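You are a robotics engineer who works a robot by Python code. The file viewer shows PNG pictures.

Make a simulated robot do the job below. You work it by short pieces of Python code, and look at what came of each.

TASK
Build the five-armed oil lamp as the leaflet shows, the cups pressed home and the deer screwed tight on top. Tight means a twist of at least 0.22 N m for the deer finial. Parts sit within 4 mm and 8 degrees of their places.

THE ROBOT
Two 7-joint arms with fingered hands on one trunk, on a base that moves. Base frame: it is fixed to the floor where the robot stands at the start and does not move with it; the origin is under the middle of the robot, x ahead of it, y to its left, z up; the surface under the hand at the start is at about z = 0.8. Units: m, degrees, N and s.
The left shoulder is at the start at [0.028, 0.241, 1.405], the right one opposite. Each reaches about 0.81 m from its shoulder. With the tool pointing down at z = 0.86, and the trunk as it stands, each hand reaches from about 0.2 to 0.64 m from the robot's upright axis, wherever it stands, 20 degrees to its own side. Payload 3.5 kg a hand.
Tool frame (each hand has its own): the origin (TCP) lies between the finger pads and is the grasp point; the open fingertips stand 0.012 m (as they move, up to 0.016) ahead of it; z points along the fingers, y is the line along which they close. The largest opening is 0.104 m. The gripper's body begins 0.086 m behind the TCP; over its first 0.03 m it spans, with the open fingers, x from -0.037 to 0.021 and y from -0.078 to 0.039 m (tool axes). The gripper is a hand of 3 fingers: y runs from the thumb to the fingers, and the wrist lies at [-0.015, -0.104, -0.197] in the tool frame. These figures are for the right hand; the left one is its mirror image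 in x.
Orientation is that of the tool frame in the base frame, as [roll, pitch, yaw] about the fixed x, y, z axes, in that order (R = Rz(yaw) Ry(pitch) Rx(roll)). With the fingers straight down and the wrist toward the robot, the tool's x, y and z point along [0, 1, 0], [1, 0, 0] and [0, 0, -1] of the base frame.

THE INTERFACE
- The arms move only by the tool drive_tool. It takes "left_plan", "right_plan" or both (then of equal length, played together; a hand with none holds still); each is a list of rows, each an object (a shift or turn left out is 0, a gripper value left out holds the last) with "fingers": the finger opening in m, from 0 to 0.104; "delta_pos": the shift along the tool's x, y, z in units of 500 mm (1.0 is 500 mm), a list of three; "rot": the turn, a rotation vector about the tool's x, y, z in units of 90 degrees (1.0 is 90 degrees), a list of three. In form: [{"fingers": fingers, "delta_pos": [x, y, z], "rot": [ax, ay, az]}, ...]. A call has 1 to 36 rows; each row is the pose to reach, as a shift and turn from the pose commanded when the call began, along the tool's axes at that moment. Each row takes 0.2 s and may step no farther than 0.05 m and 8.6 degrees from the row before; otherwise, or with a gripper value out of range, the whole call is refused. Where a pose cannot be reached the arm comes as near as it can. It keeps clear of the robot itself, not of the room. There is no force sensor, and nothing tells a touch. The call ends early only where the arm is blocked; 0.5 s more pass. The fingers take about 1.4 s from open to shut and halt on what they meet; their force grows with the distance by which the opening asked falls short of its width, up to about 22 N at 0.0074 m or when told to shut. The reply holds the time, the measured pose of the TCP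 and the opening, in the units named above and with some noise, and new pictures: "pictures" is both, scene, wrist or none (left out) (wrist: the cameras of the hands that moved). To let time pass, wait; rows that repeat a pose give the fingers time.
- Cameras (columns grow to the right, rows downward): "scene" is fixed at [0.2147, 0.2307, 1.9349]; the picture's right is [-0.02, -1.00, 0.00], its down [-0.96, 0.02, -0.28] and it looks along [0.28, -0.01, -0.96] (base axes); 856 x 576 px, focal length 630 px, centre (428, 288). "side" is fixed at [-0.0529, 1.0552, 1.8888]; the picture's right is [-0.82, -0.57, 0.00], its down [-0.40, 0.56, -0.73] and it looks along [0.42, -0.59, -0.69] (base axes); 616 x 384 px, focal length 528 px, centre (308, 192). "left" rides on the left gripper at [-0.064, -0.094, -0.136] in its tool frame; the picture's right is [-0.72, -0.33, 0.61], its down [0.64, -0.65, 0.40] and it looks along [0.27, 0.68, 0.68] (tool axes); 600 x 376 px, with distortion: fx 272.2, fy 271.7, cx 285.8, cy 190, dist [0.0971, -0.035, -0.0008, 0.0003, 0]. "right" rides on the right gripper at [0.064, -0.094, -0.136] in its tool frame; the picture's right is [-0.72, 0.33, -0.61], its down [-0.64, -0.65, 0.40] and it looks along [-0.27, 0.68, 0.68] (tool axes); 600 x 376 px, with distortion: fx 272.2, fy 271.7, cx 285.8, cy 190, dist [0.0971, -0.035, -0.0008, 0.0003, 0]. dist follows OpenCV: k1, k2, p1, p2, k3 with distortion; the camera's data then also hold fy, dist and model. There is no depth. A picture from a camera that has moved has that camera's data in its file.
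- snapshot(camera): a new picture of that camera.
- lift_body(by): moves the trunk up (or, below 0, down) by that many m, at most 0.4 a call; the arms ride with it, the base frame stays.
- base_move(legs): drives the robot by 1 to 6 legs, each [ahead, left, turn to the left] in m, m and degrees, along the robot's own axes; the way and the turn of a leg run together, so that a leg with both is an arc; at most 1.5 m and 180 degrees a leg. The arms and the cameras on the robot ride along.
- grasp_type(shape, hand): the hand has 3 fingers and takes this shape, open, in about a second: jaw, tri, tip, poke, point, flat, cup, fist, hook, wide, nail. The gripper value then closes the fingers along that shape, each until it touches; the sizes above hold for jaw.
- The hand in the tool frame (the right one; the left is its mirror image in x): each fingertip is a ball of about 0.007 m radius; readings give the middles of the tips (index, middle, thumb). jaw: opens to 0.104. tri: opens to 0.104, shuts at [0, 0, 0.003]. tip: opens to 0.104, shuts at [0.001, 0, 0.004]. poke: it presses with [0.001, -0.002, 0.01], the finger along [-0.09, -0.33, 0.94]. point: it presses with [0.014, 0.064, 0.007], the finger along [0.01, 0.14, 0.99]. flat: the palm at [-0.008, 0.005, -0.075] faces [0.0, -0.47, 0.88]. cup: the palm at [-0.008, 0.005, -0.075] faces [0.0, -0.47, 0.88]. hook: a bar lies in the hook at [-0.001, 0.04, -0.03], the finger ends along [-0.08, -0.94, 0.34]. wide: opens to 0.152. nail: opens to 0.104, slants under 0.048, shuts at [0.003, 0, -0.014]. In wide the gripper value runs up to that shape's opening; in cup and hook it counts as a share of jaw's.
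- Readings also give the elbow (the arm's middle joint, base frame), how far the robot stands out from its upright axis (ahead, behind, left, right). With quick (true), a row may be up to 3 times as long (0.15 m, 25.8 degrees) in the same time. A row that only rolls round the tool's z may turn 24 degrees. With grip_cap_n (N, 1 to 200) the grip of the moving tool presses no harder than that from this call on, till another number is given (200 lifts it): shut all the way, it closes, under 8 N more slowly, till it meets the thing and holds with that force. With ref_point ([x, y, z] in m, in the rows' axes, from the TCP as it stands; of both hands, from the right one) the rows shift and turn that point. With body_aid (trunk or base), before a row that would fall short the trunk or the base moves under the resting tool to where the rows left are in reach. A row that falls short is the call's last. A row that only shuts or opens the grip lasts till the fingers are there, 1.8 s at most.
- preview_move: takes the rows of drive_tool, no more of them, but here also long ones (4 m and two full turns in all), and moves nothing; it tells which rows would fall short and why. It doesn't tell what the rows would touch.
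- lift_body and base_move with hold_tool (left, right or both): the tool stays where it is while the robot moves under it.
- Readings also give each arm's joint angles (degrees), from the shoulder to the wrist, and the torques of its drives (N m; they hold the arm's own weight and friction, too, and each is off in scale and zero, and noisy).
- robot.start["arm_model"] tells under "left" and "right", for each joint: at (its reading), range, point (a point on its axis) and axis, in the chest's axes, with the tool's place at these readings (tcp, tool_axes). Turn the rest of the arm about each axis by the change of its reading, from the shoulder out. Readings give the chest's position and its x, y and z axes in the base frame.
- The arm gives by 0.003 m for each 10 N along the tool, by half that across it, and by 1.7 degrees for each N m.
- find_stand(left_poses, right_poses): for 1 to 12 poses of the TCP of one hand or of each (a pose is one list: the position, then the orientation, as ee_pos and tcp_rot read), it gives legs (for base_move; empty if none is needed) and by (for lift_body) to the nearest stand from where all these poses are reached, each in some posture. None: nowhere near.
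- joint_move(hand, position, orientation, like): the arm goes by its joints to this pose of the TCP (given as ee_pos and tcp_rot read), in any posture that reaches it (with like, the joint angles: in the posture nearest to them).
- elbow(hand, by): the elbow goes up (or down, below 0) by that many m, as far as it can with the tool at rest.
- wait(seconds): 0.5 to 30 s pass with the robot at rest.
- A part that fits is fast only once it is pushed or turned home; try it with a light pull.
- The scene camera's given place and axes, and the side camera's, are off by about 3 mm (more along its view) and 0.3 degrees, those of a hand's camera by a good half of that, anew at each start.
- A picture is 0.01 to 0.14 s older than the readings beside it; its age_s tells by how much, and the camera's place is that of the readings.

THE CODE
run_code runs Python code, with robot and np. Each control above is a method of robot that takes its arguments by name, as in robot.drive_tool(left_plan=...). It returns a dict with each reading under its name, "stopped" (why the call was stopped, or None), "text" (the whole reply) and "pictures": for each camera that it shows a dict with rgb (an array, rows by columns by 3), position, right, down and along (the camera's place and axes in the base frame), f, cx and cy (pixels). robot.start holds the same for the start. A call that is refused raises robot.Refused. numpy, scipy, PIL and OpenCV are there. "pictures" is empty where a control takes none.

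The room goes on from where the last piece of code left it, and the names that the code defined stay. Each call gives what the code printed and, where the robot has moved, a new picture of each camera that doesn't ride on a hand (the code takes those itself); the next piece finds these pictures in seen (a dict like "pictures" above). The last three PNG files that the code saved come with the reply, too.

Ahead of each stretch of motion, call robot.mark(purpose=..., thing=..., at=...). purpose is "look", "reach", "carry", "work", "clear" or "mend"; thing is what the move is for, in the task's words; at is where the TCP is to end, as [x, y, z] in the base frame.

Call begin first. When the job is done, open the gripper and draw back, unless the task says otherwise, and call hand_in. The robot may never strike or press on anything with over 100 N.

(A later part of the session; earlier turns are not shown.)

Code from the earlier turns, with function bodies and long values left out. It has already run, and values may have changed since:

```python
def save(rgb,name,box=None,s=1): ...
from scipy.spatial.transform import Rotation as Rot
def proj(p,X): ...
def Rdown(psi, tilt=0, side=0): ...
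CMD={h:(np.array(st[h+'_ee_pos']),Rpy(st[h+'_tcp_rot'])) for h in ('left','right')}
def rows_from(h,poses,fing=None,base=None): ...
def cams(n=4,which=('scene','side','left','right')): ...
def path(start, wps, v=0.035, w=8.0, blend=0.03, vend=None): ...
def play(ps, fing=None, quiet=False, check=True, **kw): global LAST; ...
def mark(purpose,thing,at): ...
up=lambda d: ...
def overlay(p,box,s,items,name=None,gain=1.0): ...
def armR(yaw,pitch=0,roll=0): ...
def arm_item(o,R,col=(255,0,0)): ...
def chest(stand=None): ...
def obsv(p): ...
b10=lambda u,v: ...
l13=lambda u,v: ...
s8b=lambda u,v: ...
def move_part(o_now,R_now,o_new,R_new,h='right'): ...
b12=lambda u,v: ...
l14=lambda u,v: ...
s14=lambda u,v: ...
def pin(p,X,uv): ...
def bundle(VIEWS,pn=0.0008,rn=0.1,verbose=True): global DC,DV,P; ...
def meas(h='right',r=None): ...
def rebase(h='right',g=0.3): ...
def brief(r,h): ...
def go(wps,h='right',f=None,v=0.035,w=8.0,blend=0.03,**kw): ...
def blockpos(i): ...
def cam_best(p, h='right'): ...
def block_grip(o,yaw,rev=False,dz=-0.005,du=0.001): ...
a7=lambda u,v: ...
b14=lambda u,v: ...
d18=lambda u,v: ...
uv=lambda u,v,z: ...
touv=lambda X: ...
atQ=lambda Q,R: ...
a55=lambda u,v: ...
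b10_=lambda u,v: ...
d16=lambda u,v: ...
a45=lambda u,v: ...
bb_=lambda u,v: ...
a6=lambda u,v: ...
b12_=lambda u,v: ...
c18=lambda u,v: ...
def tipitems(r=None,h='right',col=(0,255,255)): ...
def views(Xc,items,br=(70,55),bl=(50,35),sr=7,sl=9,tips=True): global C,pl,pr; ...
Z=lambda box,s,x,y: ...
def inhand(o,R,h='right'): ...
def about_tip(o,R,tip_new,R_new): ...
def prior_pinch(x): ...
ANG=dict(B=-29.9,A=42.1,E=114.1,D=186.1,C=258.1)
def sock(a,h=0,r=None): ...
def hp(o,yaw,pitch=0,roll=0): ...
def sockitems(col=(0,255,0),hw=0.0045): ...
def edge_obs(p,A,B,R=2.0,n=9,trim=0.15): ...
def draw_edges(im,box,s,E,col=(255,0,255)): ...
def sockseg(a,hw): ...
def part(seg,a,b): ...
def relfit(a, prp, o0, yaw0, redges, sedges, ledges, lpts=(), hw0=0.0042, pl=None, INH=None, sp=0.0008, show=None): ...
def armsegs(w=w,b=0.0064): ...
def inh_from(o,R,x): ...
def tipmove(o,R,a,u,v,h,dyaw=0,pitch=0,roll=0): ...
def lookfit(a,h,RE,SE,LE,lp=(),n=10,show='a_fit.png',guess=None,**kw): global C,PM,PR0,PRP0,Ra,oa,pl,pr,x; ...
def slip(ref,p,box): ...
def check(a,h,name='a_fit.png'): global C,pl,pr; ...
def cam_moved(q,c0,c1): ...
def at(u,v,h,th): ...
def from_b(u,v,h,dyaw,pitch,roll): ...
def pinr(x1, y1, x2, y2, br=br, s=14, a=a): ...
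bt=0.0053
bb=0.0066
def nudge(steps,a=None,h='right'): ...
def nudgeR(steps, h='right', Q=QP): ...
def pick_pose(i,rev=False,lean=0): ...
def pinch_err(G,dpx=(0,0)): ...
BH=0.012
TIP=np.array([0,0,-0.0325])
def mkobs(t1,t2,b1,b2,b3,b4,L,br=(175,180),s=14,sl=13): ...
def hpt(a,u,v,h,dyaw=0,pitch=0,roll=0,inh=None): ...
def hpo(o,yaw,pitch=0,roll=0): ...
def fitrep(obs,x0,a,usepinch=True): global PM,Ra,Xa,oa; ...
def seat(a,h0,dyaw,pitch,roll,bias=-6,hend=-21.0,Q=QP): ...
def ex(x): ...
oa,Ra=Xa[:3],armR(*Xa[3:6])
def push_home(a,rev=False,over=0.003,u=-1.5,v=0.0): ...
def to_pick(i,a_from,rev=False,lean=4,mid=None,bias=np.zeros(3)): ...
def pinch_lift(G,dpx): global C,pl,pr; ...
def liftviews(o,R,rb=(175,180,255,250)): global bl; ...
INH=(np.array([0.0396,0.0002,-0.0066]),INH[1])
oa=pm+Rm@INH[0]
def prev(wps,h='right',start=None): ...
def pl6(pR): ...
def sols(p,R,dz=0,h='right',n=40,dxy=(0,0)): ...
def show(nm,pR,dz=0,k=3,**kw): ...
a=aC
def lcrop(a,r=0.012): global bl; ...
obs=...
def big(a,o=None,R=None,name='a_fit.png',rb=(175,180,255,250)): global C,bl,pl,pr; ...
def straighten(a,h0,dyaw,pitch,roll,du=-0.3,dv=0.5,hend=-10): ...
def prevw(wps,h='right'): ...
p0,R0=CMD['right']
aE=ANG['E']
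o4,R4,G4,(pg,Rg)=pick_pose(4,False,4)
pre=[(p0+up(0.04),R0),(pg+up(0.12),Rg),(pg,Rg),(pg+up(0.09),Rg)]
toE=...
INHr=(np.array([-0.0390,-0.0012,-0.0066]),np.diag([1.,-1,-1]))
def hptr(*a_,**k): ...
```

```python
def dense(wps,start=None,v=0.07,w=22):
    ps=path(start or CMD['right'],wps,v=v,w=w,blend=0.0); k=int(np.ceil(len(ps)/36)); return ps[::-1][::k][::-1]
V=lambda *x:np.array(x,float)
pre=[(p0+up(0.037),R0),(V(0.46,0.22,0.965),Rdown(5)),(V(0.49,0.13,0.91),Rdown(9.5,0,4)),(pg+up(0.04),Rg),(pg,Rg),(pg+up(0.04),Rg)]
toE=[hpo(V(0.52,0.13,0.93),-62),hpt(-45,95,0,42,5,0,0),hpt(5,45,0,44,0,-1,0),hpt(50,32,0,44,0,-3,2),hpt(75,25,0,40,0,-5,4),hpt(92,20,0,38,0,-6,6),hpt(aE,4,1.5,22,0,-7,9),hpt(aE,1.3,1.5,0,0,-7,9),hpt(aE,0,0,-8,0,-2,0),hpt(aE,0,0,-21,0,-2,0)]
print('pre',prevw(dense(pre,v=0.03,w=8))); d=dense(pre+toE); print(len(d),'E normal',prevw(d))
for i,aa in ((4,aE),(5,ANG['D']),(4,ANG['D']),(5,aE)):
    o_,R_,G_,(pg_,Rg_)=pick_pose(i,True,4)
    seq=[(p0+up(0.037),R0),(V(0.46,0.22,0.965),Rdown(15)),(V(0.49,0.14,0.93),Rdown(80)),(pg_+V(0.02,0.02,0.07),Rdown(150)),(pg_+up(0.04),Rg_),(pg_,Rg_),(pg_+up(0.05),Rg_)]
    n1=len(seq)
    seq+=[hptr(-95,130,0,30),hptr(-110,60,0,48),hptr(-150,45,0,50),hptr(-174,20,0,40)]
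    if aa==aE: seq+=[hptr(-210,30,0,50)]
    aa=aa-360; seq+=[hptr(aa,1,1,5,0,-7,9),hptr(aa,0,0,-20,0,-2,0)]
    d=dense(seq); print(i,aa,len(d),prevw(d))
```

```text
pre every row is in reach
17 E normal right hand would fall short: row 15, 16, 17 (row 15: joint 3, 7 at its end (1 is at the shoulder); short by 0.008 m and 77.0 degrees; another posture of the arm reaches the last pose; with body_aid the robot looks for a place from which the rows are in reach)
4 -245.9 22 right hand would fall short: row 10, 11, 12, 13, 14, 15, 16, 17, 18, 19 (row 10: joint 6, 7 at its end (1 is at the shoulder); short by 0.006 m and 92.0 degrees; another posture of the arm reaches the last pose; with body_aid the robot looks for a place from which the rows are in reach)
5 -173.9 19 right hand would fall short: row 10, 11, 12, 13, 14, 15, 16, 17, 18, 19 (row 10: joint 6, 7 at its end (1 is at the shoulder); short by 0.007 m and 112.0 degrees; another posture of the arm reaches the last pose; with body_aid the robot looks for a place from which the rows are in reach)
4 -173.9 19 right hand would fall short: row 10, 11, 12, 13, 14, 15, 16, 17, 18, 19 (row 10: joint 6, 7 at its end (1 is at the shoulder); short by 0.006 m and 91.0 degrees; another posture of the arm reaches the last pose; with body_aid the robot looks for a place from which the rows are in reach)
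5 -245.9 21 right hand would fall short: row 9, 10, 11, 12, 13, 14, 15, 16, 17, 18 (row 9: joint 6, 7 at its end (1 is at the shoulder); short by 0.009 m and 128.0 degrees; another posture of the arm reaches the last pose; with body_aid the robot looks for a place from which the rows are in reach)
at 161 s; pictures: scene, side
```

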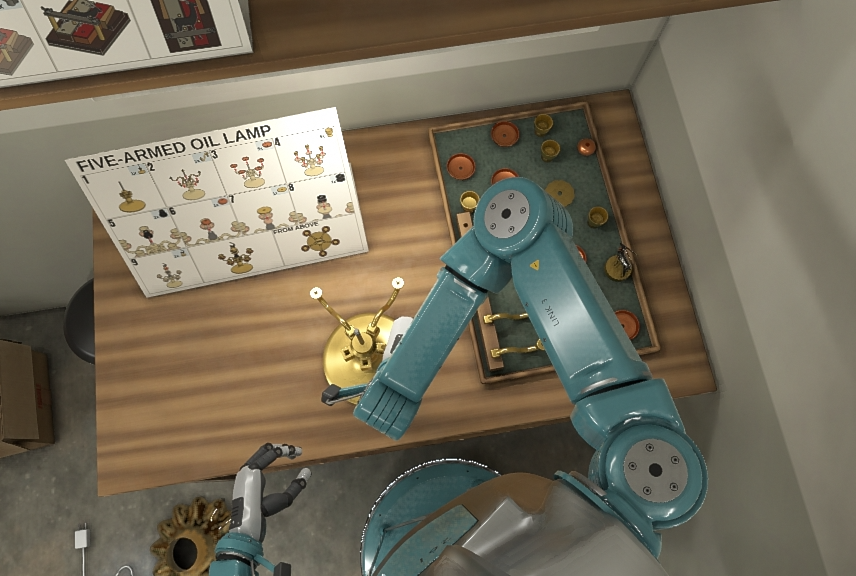

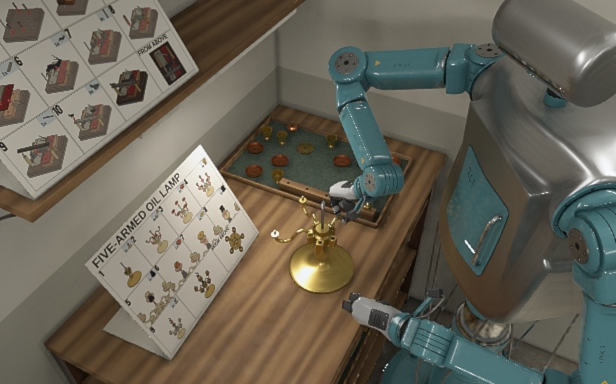

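```python
def rows_from(h,poses,fing=None,base=None):
    p0,R0=base or CMD[h]; rows=[]; last=np.zeros(3)
    for i,(p,R) in enumerate(poses):
        rv=Rot.from_matrix(R0.T@R).as_rotvec(); n=np.linalg.norm(rv)
        if n>1e-6: rv=min((rv,rv*(n-2*np.pi)/n),key=lambda c:np.linalg.norm(c-last))
        last=rv
        row={'delta_pos':list(map(float,R0.T@(np.asarray(p)-p0)/0.5)),'rot':list(map(float,rv/(np.pi/2)))}
        if fing is not None: row['fingers']=float(fing[i] if hasattr(fing,'__len__') else fing)
        rows.append(row)
    return rows
d=dense(pre+toE); print(len(d),'E normal',prevw(d))
for i,aa in ((4,aE),(5,ANG['D']),(4,ANG['D']),(5,aE)):
    o_,R_,G_,(pg_,Rg_)=pick_pose(i,True,4)
    seq=[(p0+up(0.037),R0),(V(0.46,0.22,0.965),Rdown(15)),(V(0.49,0.14,0.93),Rdown(80)),(pg_+V(0.02,0.02,0.07),Rdown(150)),(pg_+up(0.04),Rg_),(pg_,Rg_),(pg_+up(0.05),Rg_)]
    seq+=[hptr(-95,130,0,30),hptr(-110,60,0,48),hptr(-150,45,0,50),hptr(-174,20,0,40)]
    if aa==aE: seq+=[hptr(-210,30,0,50)]
    aa=aa-360; seq+=[hptr(aa,1,1,5,0,-7,9),hptr(aa,0,0,-20,0,-2,0)]
    d=dense(seq); print(i,aa,len(d),prevw(d))
aD=ANG['D']
toD=toE[:5]+[hpt(114,25,0,44),hpt(150,20,0,44),hpt(aD,4,1.5,22,0,-7,9),hpt(aD,1.3,1.5,0,0,-7,9),hpt(aD,0,0,-21,0,-2,0)]
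d=dense(pre+toD); print(len(d),'D normal, turning left',prevw(d))
```

```text
17 E normal every row is in reach
4 -245.9 22 every row is in reach
5 -173.9 19 every row is in reach
4 -173.9 19 every row is in reach
5 -245.9 21 every row is in reach
20 D normal, turning left every row is in reach
at 161 s; pictures: scene, side
```

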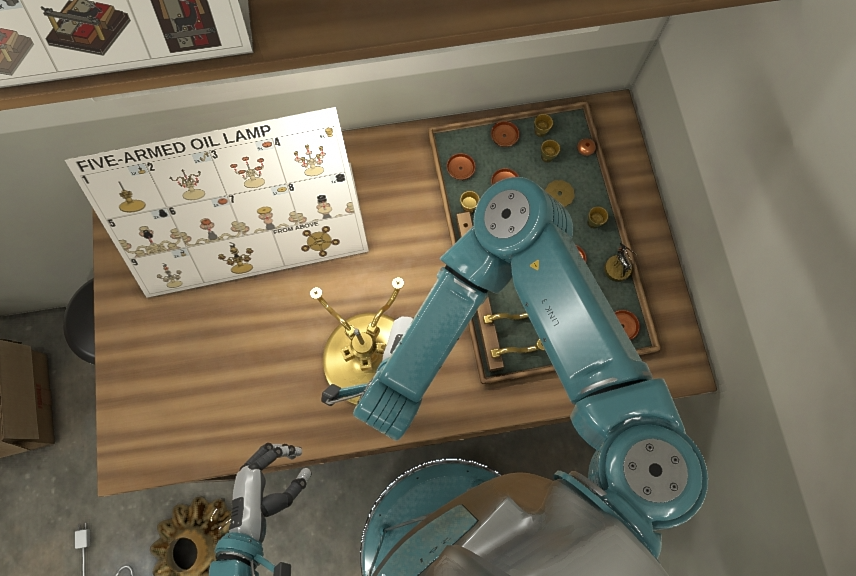

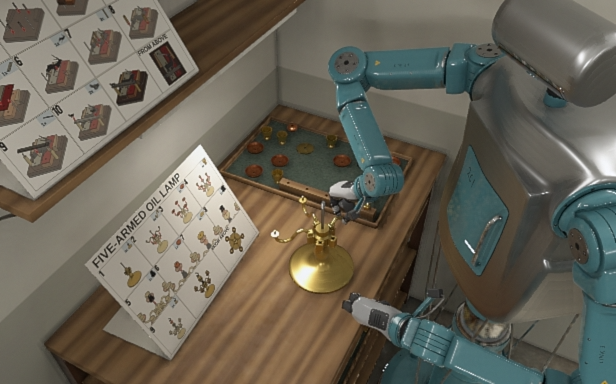

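```python
r=play({'right':nudge([(0,0,-1.3)])},check=False)
p0,R0=CMD['right']
mark('clear','arm',p0+up(0.037))
r=play({'right':[(p0,R0)]},{'right':[0.022]},check=False)
mark('reach','arm',pg)
wps=[(p0+up(0.039),R0),(V(0.46,0.22,0.968),Rdown(5)),(V(0.49,0.13,0.91),Rdown(9.5,0,4)),(pg+up(0.045),Rg),(pg+up(0.02),Rg),(pg,Rg)]
r=go(wps,v=0.03,w=8,blend=0.02); print(r['right_fingertips'])
o1,R1,G1=o4,R4,G4
C=cams(4); pr=cam_best(C['right']); pl=obsv(C['left'])
it=[arm_item(o1,R1)]+tipitems()
c=proj(pr,G1)[0].astype(int); overlay(pr,(c[0]-70,c[1]-55,c[0]+70,c[1]+55),7,it,'a_right.png',gain=1.3)
save(overlay(pl,(320,70,600,220),6,[arm_item(sock(x_,0.0122),armR(x_,-1)) for x_ in (ANG['A'],ANG['B'],ANG['C'])]+it,gain=1.2),'a_fit.png')
```

```text
right t 161.8 pos [0.3978 0.2592 0.9339] err mm [0.9 0.1 2.1] rot err [-0.15 -0.25  0.01] w 0.0103 elbow [0.4881, 0.11, 1.2449] q [84.0, 30.1, -118.7, 124.5, 51.5, -103.9, 160.3] tq [9.84, -0.31, 3.46, 1.52, -0.23, -0.45, 0.24] chest z 1.3055 
right t 163.4 pos [0.3984 0.2591 0.9333] err mm [1.5 0.1 1.5] rot err [-0.18 -0.19 -0.04] w 0.0193 elbow [0.489, 0.1098, 1.2446] q [83.8, 30.0, -118.8, 124.4, 51.4, -103.9, 160.3] tq [10.8, 0.29, 3.79, 2.05, -0.08, -0.61, 0.18] chest z 1.3055 
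right t 166.4 pos [0.4796 0.0757 0.8408] err mm [ 0.4 -0.5  0.8] rot err [ 0.15  0.03 -0.01] w 0.0197 elbow [0.4462, -0.1479, 1.2433] q [60.3, 77.9, -123.1, 124.2, -8.1, -62.3, 132.6] tq [4.14, 5.03, 2.64, 2.63, -0.16, -0.26, 0.2] chest z 1.3055 
[[0.0001, 0.0178, 0.0038], [-0.009, -0.0038, -0.0478], [-0.0005, -0.0191, 0.002]]
at 166 s; pictures: scene, side, a_right.png, a_fit.png
```

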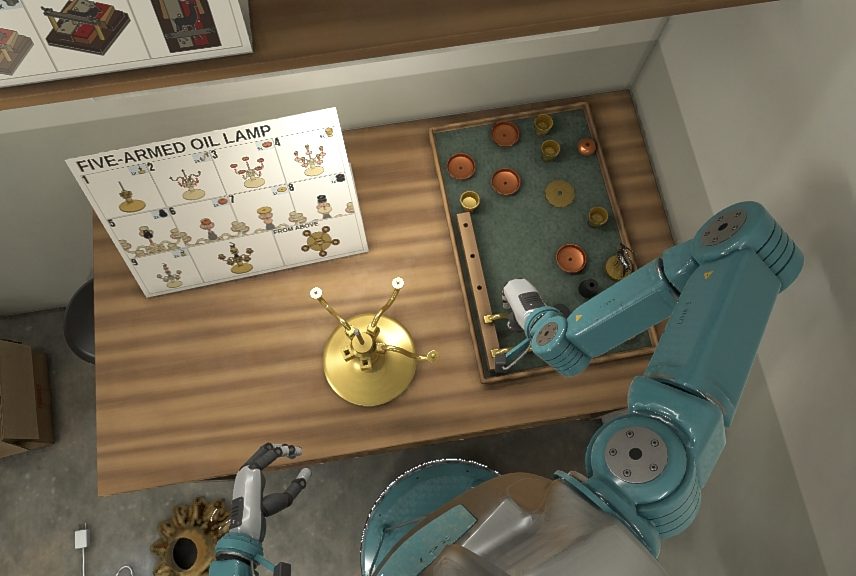

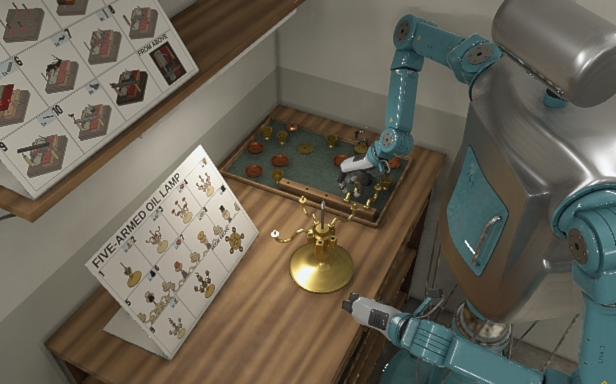

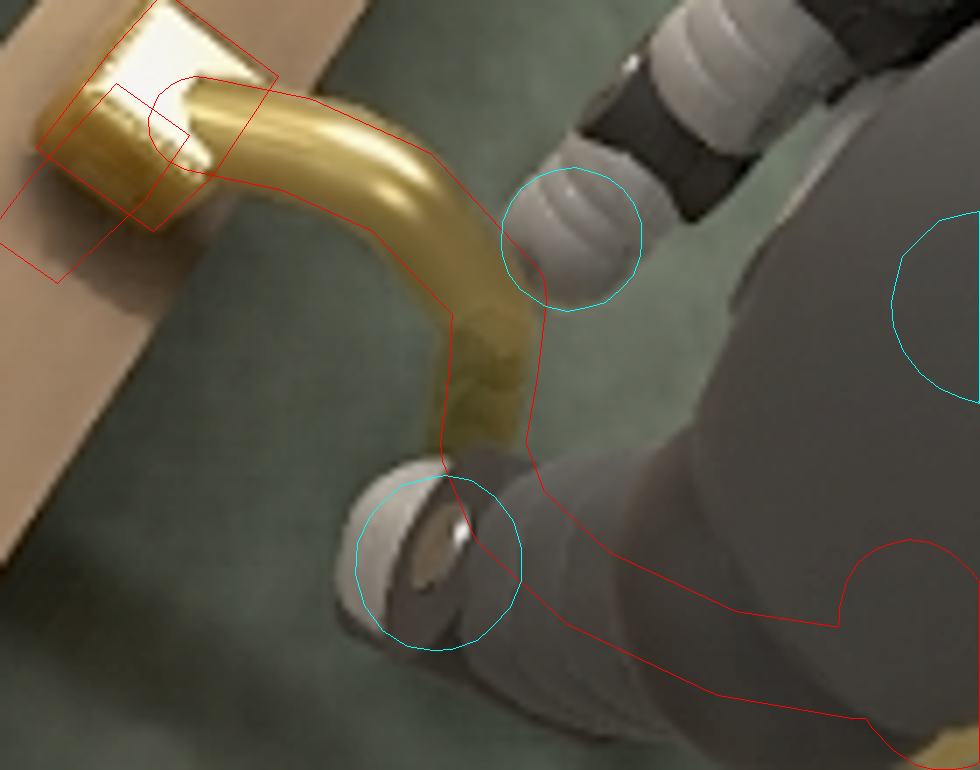

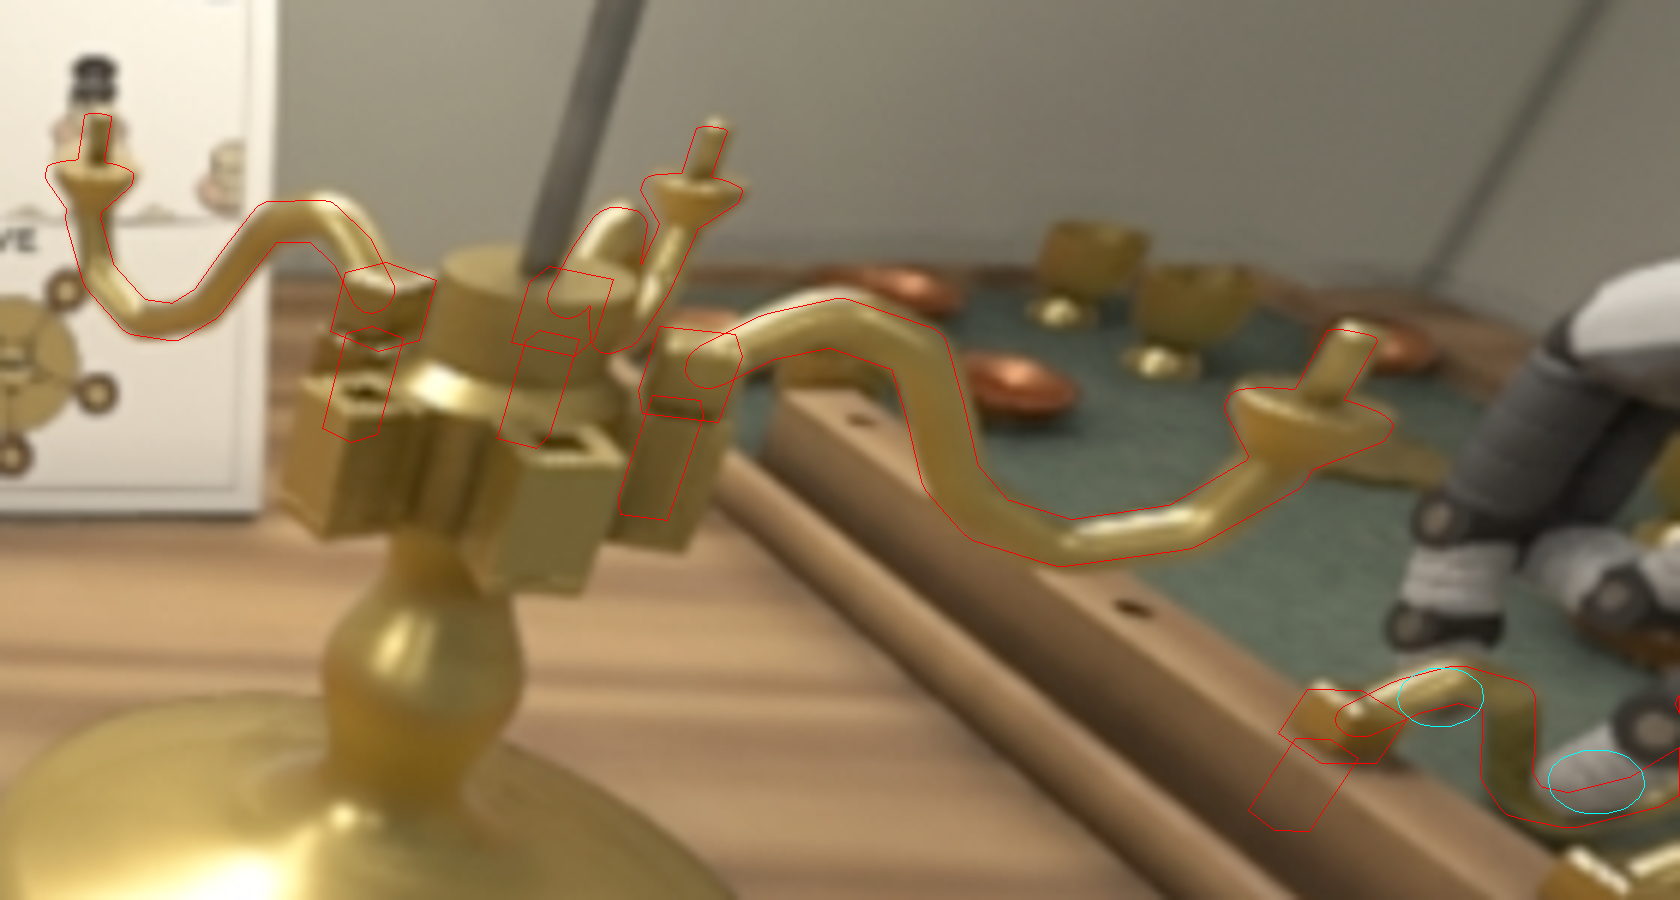

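```python
print(len(toE),len(toD))
for w in toE: print(pl6(w) if not isinstance(w,dict) else w)
```

```text
10 10
[0.5379, 0.0948, 0.9231, -179.8, -0.5, 117.3]
[0.5316, 0.2137, 0.9968, -179.8, -0.5, 139.3]
[0.5268, 0.3366, 0.9995, -179.8, 0.5, -175.7]
[0.479, 0.4025, 1.0008, 178.2, 2.5, -130.7]
[0.44, 0.415, 0.998, 176.2, 4.4, -105.7]
[0.4143, 0.4134, 0.9966, 174.1, 5.4, -88.7]
[0.3885, 0.3921, 0.981, 171.1, 6.4, -66.5]
[0.3896, 0.3896, 0.959, 171.1, 6.4, -66.5]
[0.3869, 0.3896, 0.9481, -179.8, 1.5, -66.6]
[0.3869, 0.3896, 0.9351, -179.8, 1.5, -66.6]
at 166 s; pictures: none, as the robot has not moved
```

```python
pinch_lift(G1,(-1.7,0))
pm,Rm=meas('right'); o_=pm+Rm@INH[0]; R_=Rm@INH[1]
liftviews(o_,R_)
```

```text
G - pinch, tool mm [ 1.3 -0.7  1.5]
right t 167.8 pos [0.4793 0.0763 0.8402] err mm [ 1.  -1.1  1.6] rot err [ 0.1  -0.07 -0.03] w 0.0126 elbow [0.4493, -0.141, 1.2436] q [60.1, 77.4, -123.1, 124.2, -8.1, -62.8, 132.9] tq [4.71, 5.86, 2.62, 3.11, -0.28, -0.32, 0.17] chest z 1.3055 
right t 168.3 pos [0.4794 0.0764 0.8402] err mm [ 1.1 -1.   1.6] rot err [ 0.11 -0.07 -0.04] w 0.0133 elbow [0.4493, -0.141, 1.2436] q [60.1, 77.4, -123.1, 124.2, -8.1, -62.8, 132.9] tq [4.18, 4.93, 2.69, 2.61, -0.31, -0.39, 0.23] chest z 1.3055 
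tips [[0.001, 0.0092, 0.0027], [-0.0083, -0.0027, -0.0577], [0.0005, -0.0102, 0.0021]]
right t 169.6 pos [0.4783 0.0772 0.8688] err mm [ 0.  -0.3  0.3] rot err [ 0.09 -0.05 -0.1 ] w 0.0132 elbow [0.4394, -0.1625, 1.2592] q [62.3, 82.2, -121.3, 129.8, -5.3, -63.6, 127.8] tq [4.35, 5.55, 2.86, 3.11, -0.25, -0.35, 0.17] chest z 1.3055 
[[0.001, 0.0092, 0.0027], [-0.0076, -0.0016, -0.0575], [0.0005, -0.0102, 0.0021]]
at 170 s; pictures: scene, side, a_right.png, a_left.png, a_fit.png
```

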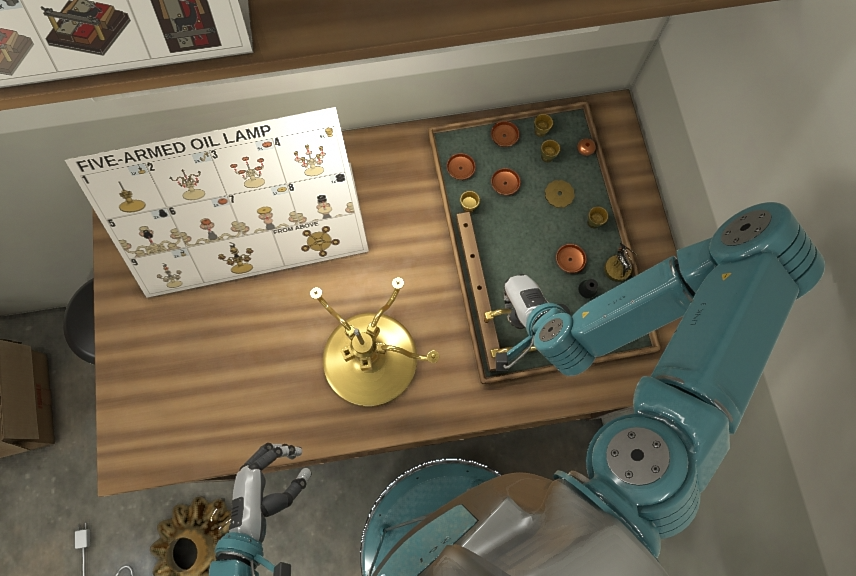

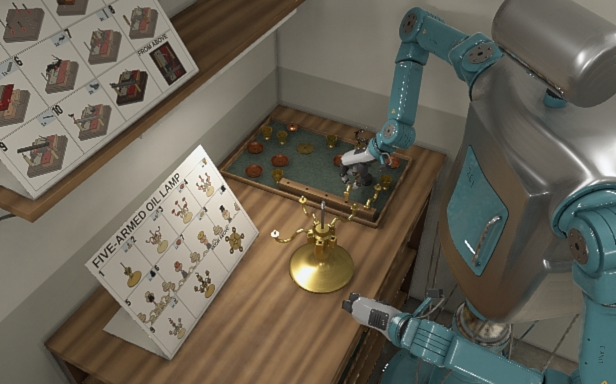

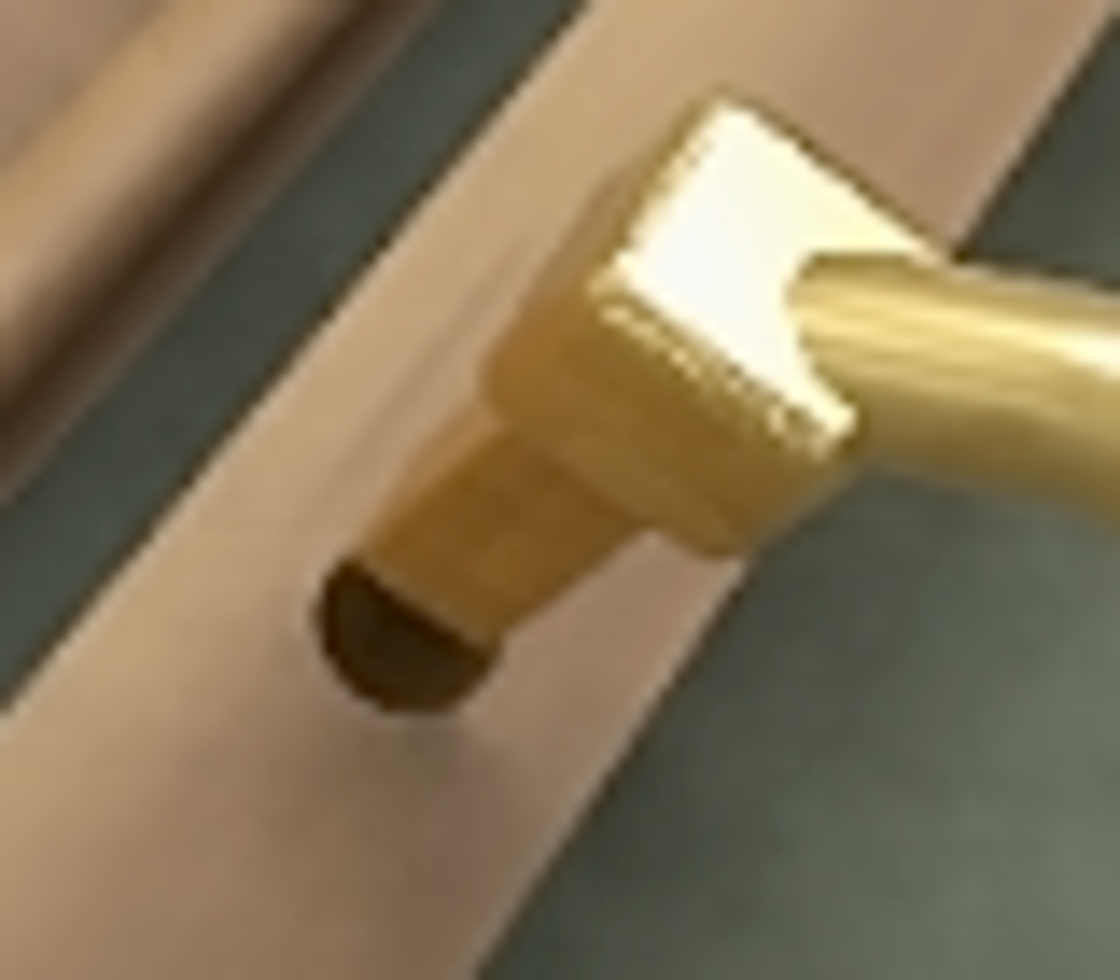

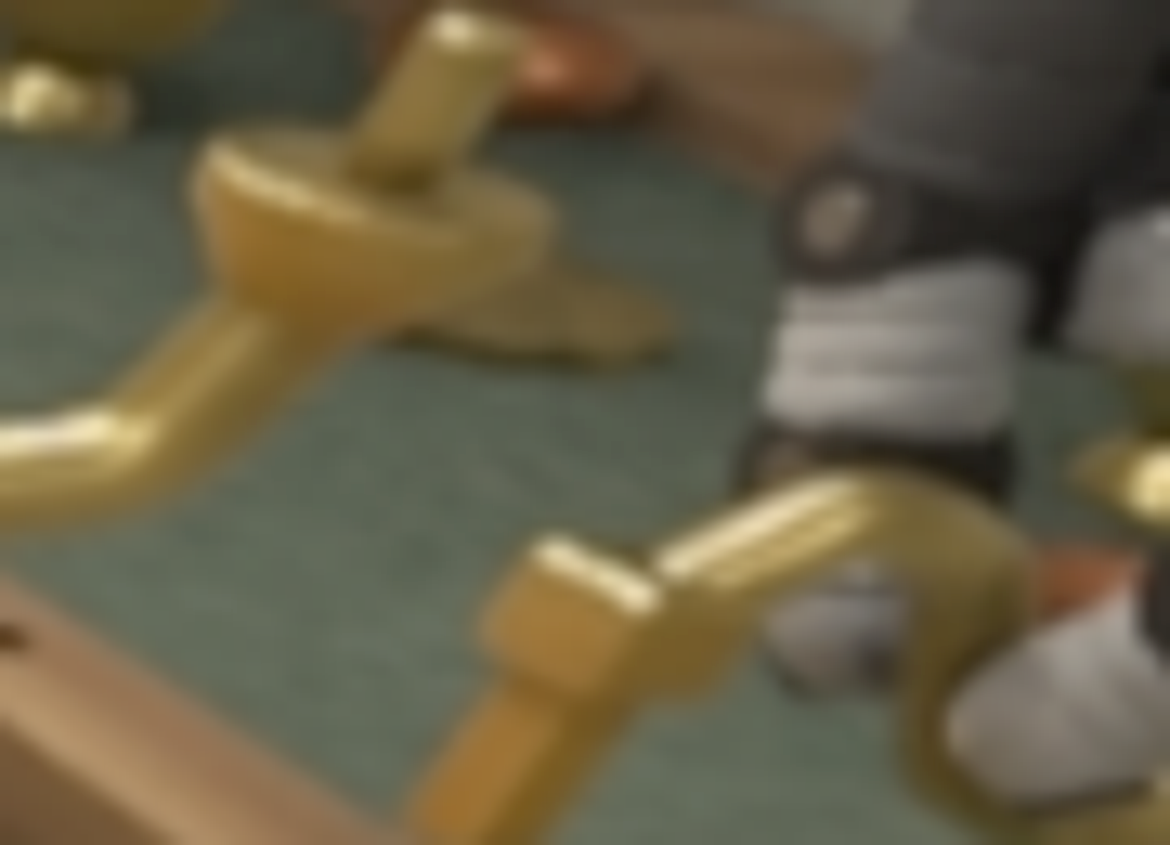

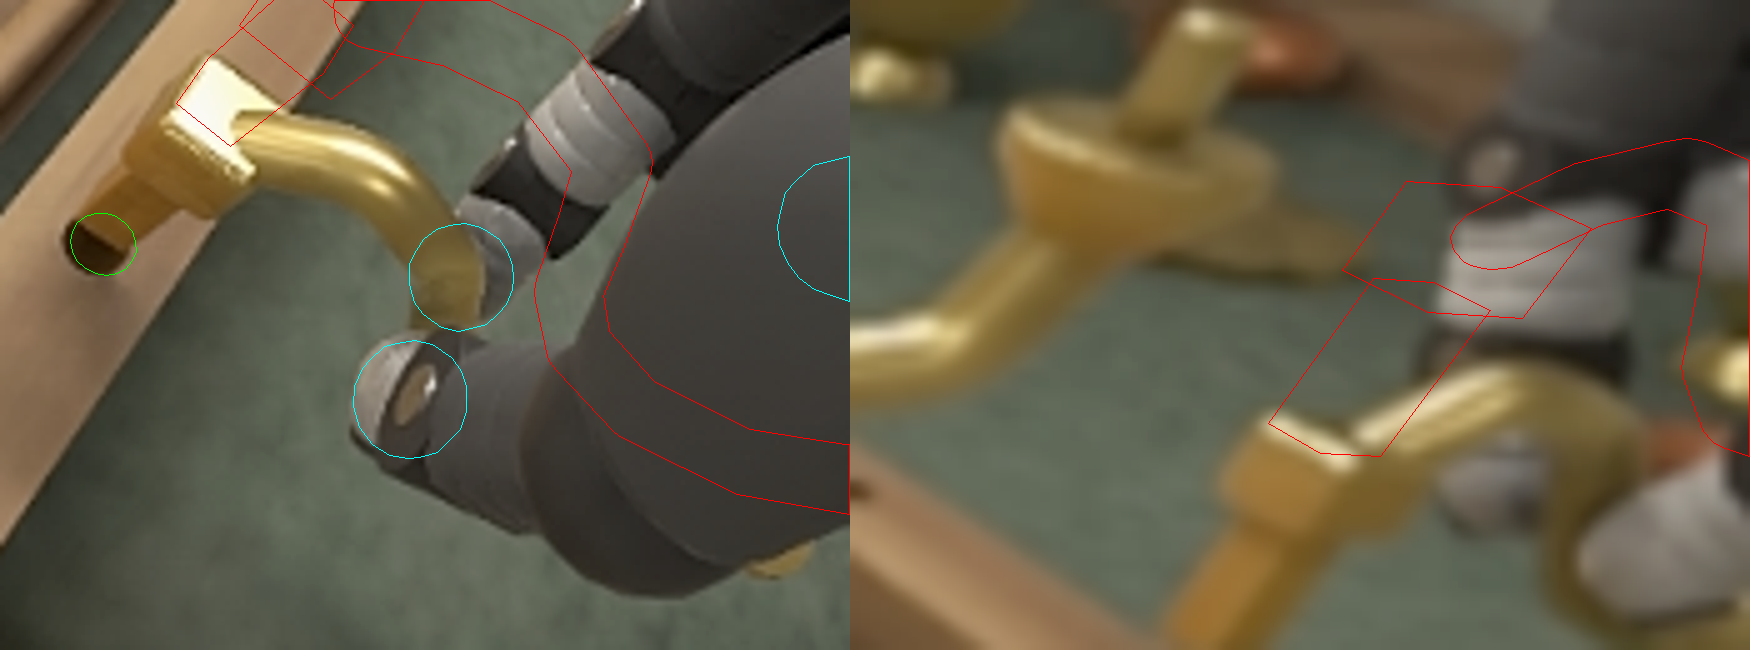

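```python
a=ANG['E']; RA=armR(a)
p0,R0=CMD['right']
wps=[(p0+up(0.012)+np.array([0.003,0,0]),R0)]+toE[:7]+[hpt(a,1.3,1.5,12,0,-7,9),hpt(a,1.3,1.5,5,0,-7,9)]
ps=path(CMD['right'],wps,v=0.03,w=7.5,blend=0.02); print(len(ps))
k=int(np.ceil(len(ps)/36))
print(robot.preview_move(right_plan=rows_from('right',ps[k-1::k]))['text'])
for p in ps[::2]: print(pl6(p))
```

```text
31
every row is in reach
right fingertips at the last pose, as now bent (base frame): [[0.383, 0.385, 0.963], [0.401, 0.395, 1.022], [0.4, 0.393, 0.961]]
[0.4828, 0.0783, 0.8777, 180.0, -3.8, 100.4]
[0.524, 0.0905, 0.9126, -179.9, -1.4, 112.9]
[0.5361, 0.1291, 0.9443, -179.8, -0.5, 123.6]
[0.5334, 0.1787, 0.9751, -179.8, -0.5, 132.8]
[0.5311, 0.2254, 0.997, -179.8, -0.4, 143.6]
[0.5296, 0.2652, 0.9979, -179.9, -0.1, 158.2]
[0.528, 0.305, 0.9988, -179.9, 0.2, 172.7]
[0.5235, 0.3408, 0.9995, -180.0, 0.6, -172.7]
[0.5082, 0.3623, 1.0, 179.2, 1.1, -158.1]
[0.4927, 0.3837, 1.0004, 178.6, 1.8, -143.6]
[0.4761, 0.4028, 1.0005, 178.0, 2.6, -129.0]
[0.4539, 0.4106, 0.999, 176.8, 3.6, -114.6]
[0.4317, 0.4145, 0.9975, 175.5, 4.7, -100.2]
[0.4112, 0.4105, 0.9945, 173.7, 5.5, -85.9]
[0.3945, 0.397, 0.9846, 171.8, 6.1, -71.6]
[0.3896, 0.3896, 0.964, 171.1, 6.4, -66.5]
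at 170 s; pictures: scene, side
```

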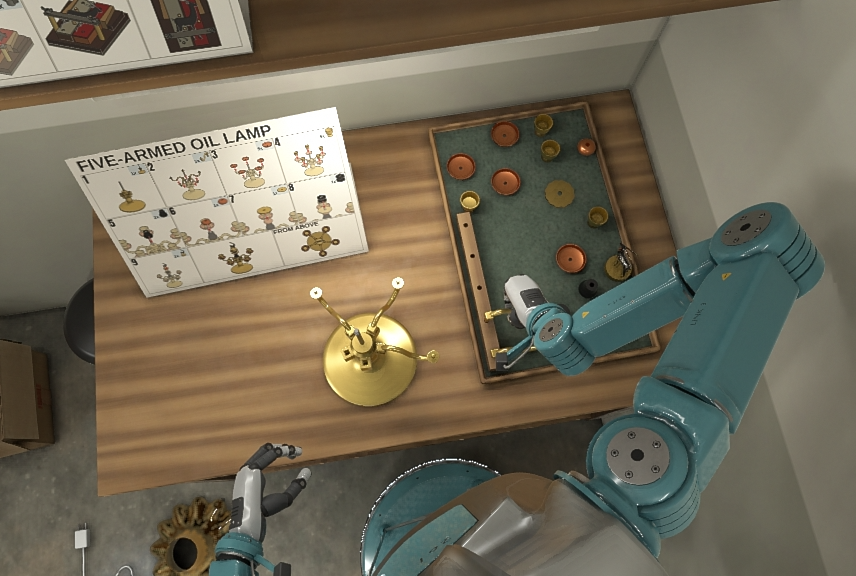

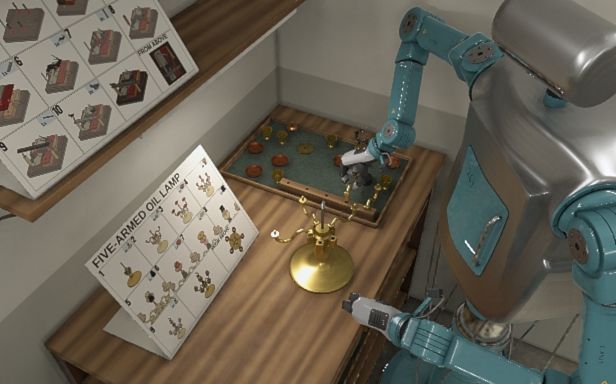

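```python
mark('carry','arm',ps[-1][0])
r=play({'right':ps},check=False); print(r['right_fingertips'])
big(a)
```

```text
right t 176.2 pos [0.391  0.3869 0.9645] err mm [ 1.3 -2.8  0.5] rot err [ 0.23  0.09 -0.07] w 0.0132 elbow [0.4503, 0.1757, 1.2152] q [77.0, 16.3, -92.3, 54.2, 122.3, -96.6, -127.0] tq [14.97, -0.65, 4.05, 1.25, 0.62, -0.38, 0.24] chest z 1.3053 
[[0.001, 0.0092, 0.0027], [-0.0076, -0.0016, -0.0575], [0.0005, -0.0102, 0.0021]]
at 176 s; pictures: scene, side, a_right.png, a_left.png
```

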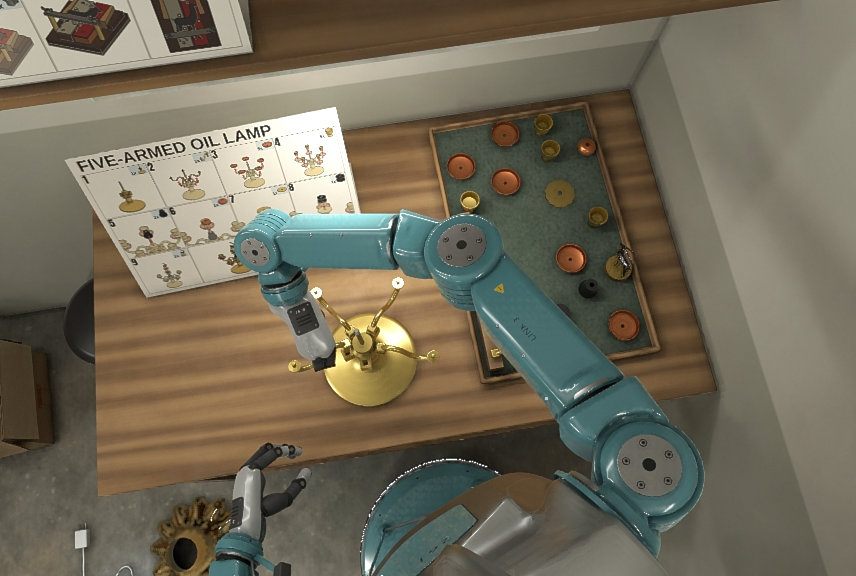

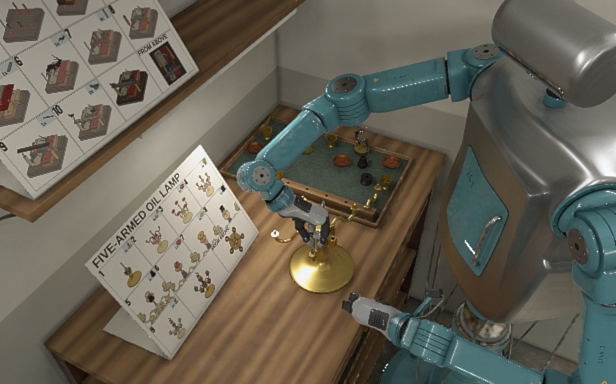

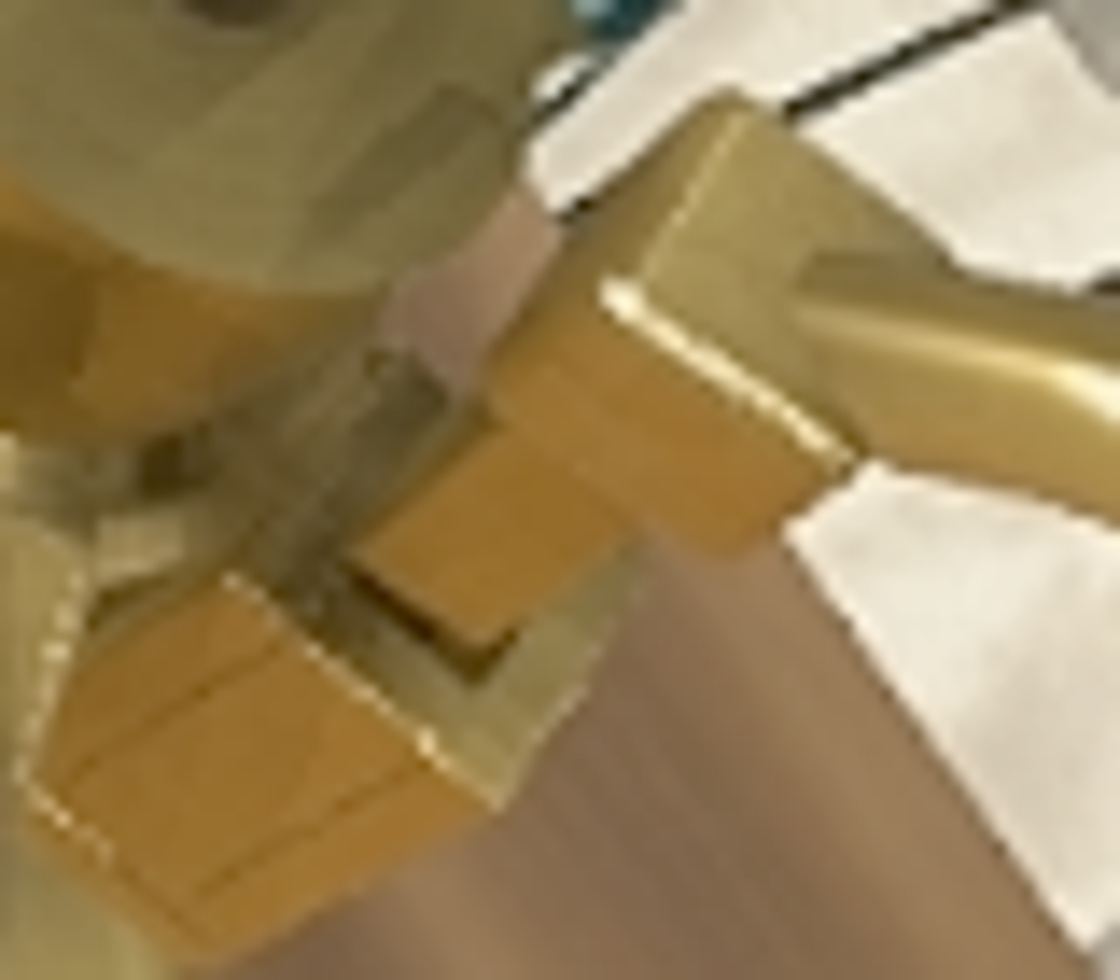

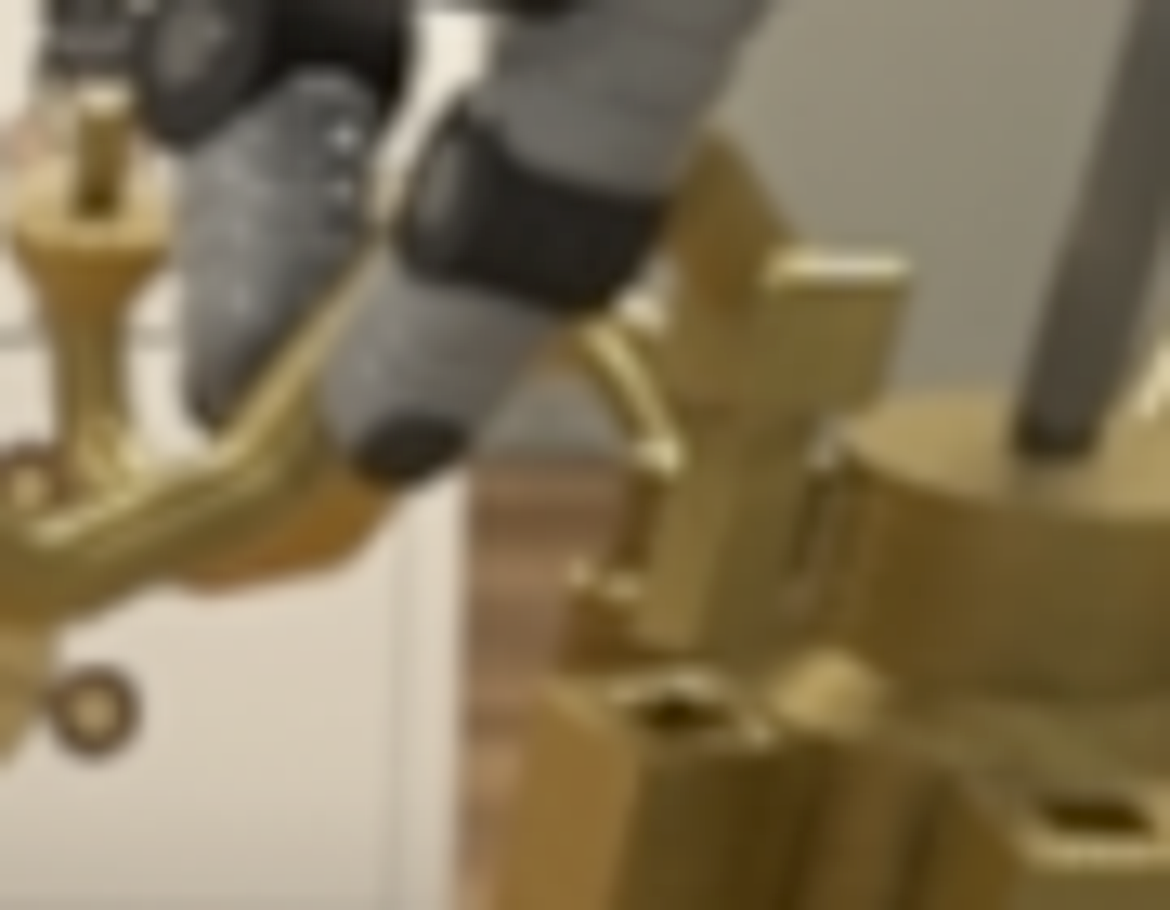

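```python
prp=pinr(330,575,478,683,br=(175,180),a=a)
obs=mkobs((358,552),(485,645),(605,288),(730,97),(845,450),(725,558),[((w,w,TIP[2]),(700,655),.8),((w,-w,TIP[2]),(632,632),.8),((bt,bt+.0004,-.0003),(775,265),.6),((-bt,bt+.0004,-.0003),(905,265),.6)])
fitrep(obs,np.r_[sock(a,0.038),a,-7,9],a)
```

```text
pin [ 1.5  1.  -1.3]
Traceback (most recent call last):
  File "code137", line 2, in <module>
    obs=mkobs((358,552),(485,645),(605,288),(730,97),(845,450),(725,558),[((w,w,TIP[2]),(700,655),.8),((w,-w,TIP[2]),(632,632),.8),((bt,bt+.0004,-.0003),(775,265),.6),((-bt,bt+.0004,-.0003),(905,265),.6)])
                                                                                                          ^^
TypeError: bad operand type for unary -: 'tuple'
at 176 s; pictures: none, as the robot has not moved
```

```python
print(bt,bb,BH,TIP)
w=0.0037
obs=mkobs((358,552),(485,645),(605,288),(730,97),(845,450),(725,558),[((w,w,TIP[2]),(700,655),.8),((w,-w,TIP[2]),(632,632),.8),((bt,bt+.0004,-.0003),(775,265),.6),((-bt,bt+.0004,-.0003),(905,265),.6)])
fitrep(obs,np.r_[sock(a,0.038),a,-7,9],a)
```

```text
0.0053 0.0066 0.012 [ 0.      0.     -0.0325]
[-1.1  0.2  0.9 -0.6  1.2  0.7  1.  -0.7 -1.6 -0.8 -1.   0.5 -2.   0.6 -0.9  1.1  1.4 -1.4 -1.5 -0.2 -0.1 -1.4 -0.1]
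tip [-1.67 -1.99  4.84] dyaw,pitch,roll [ 3.4 -8.1  8.8]
pinch in arm [ 39.1  -2.  -10.6]
at 176 s; pictures: a_fit.png
```

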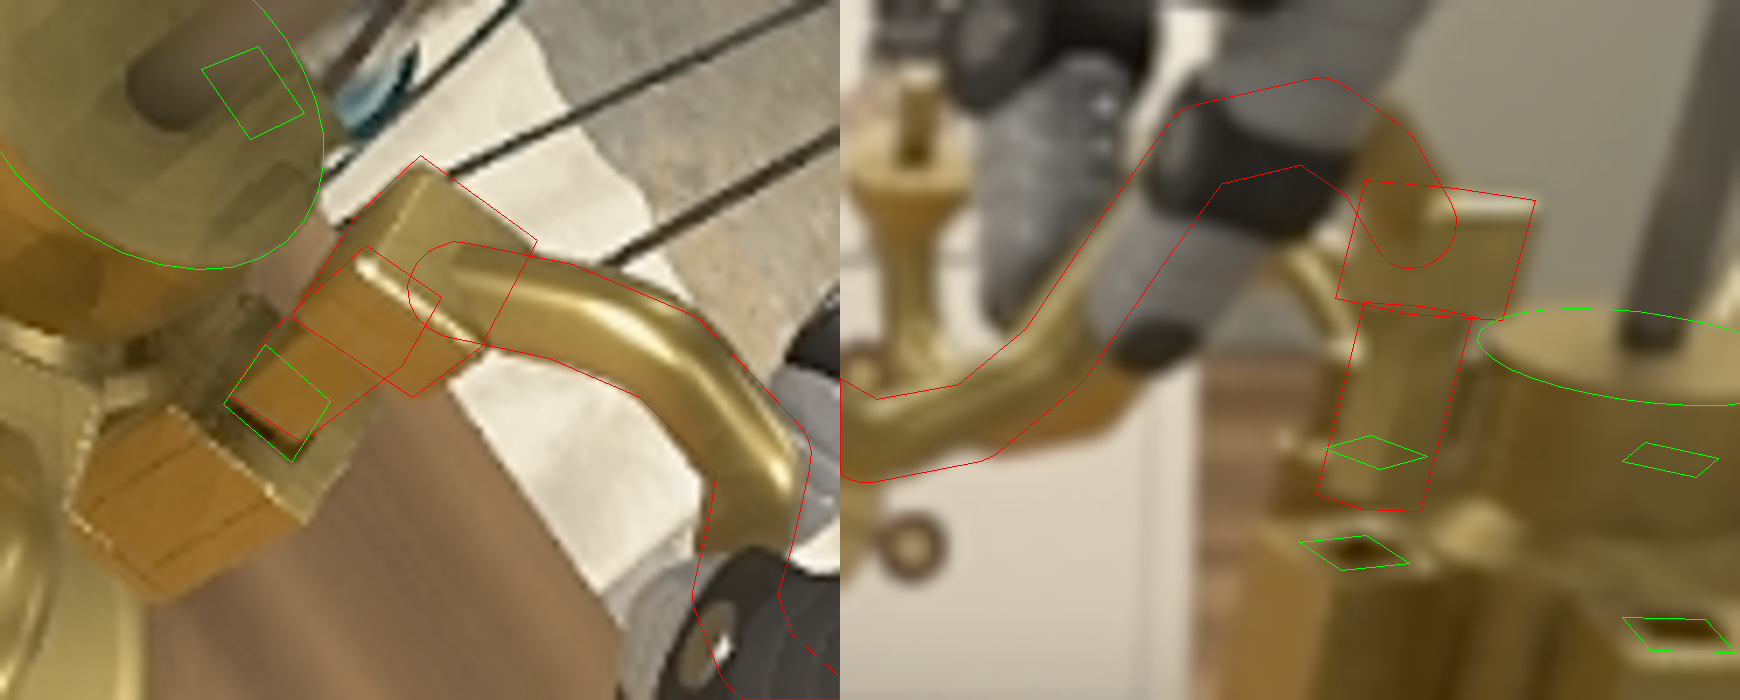

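```python
ps=[tipmove(oa,Ra,a,1.1,1.3,3.6,0,-7,9),tipmove(oa,Ra,a,1.1,1.3,1.3,0,-7,9)]
mark('carry','arm',ps[-1][0])
r=play({'right':ps},check=False); big(a)
```

```text
right t 176.9 pos [0.3895 0.39   0.9603] err mm [ 2.  -2.2  0.6] rot err [-0.06 -0.16 -0.06] w 0.0132 elbow [0.452, 0.1773, 1.2156] q [76.6, 16.0, -92.1, 53.4, 122.5, -95.3, -124.0] tq [14.71, -0.71, 4.06, 1.08, 0.61, -0.51, 0.17] chest z 1.3053
at 177 s; pictures: scene, side, a_right.png, a_left.png
```

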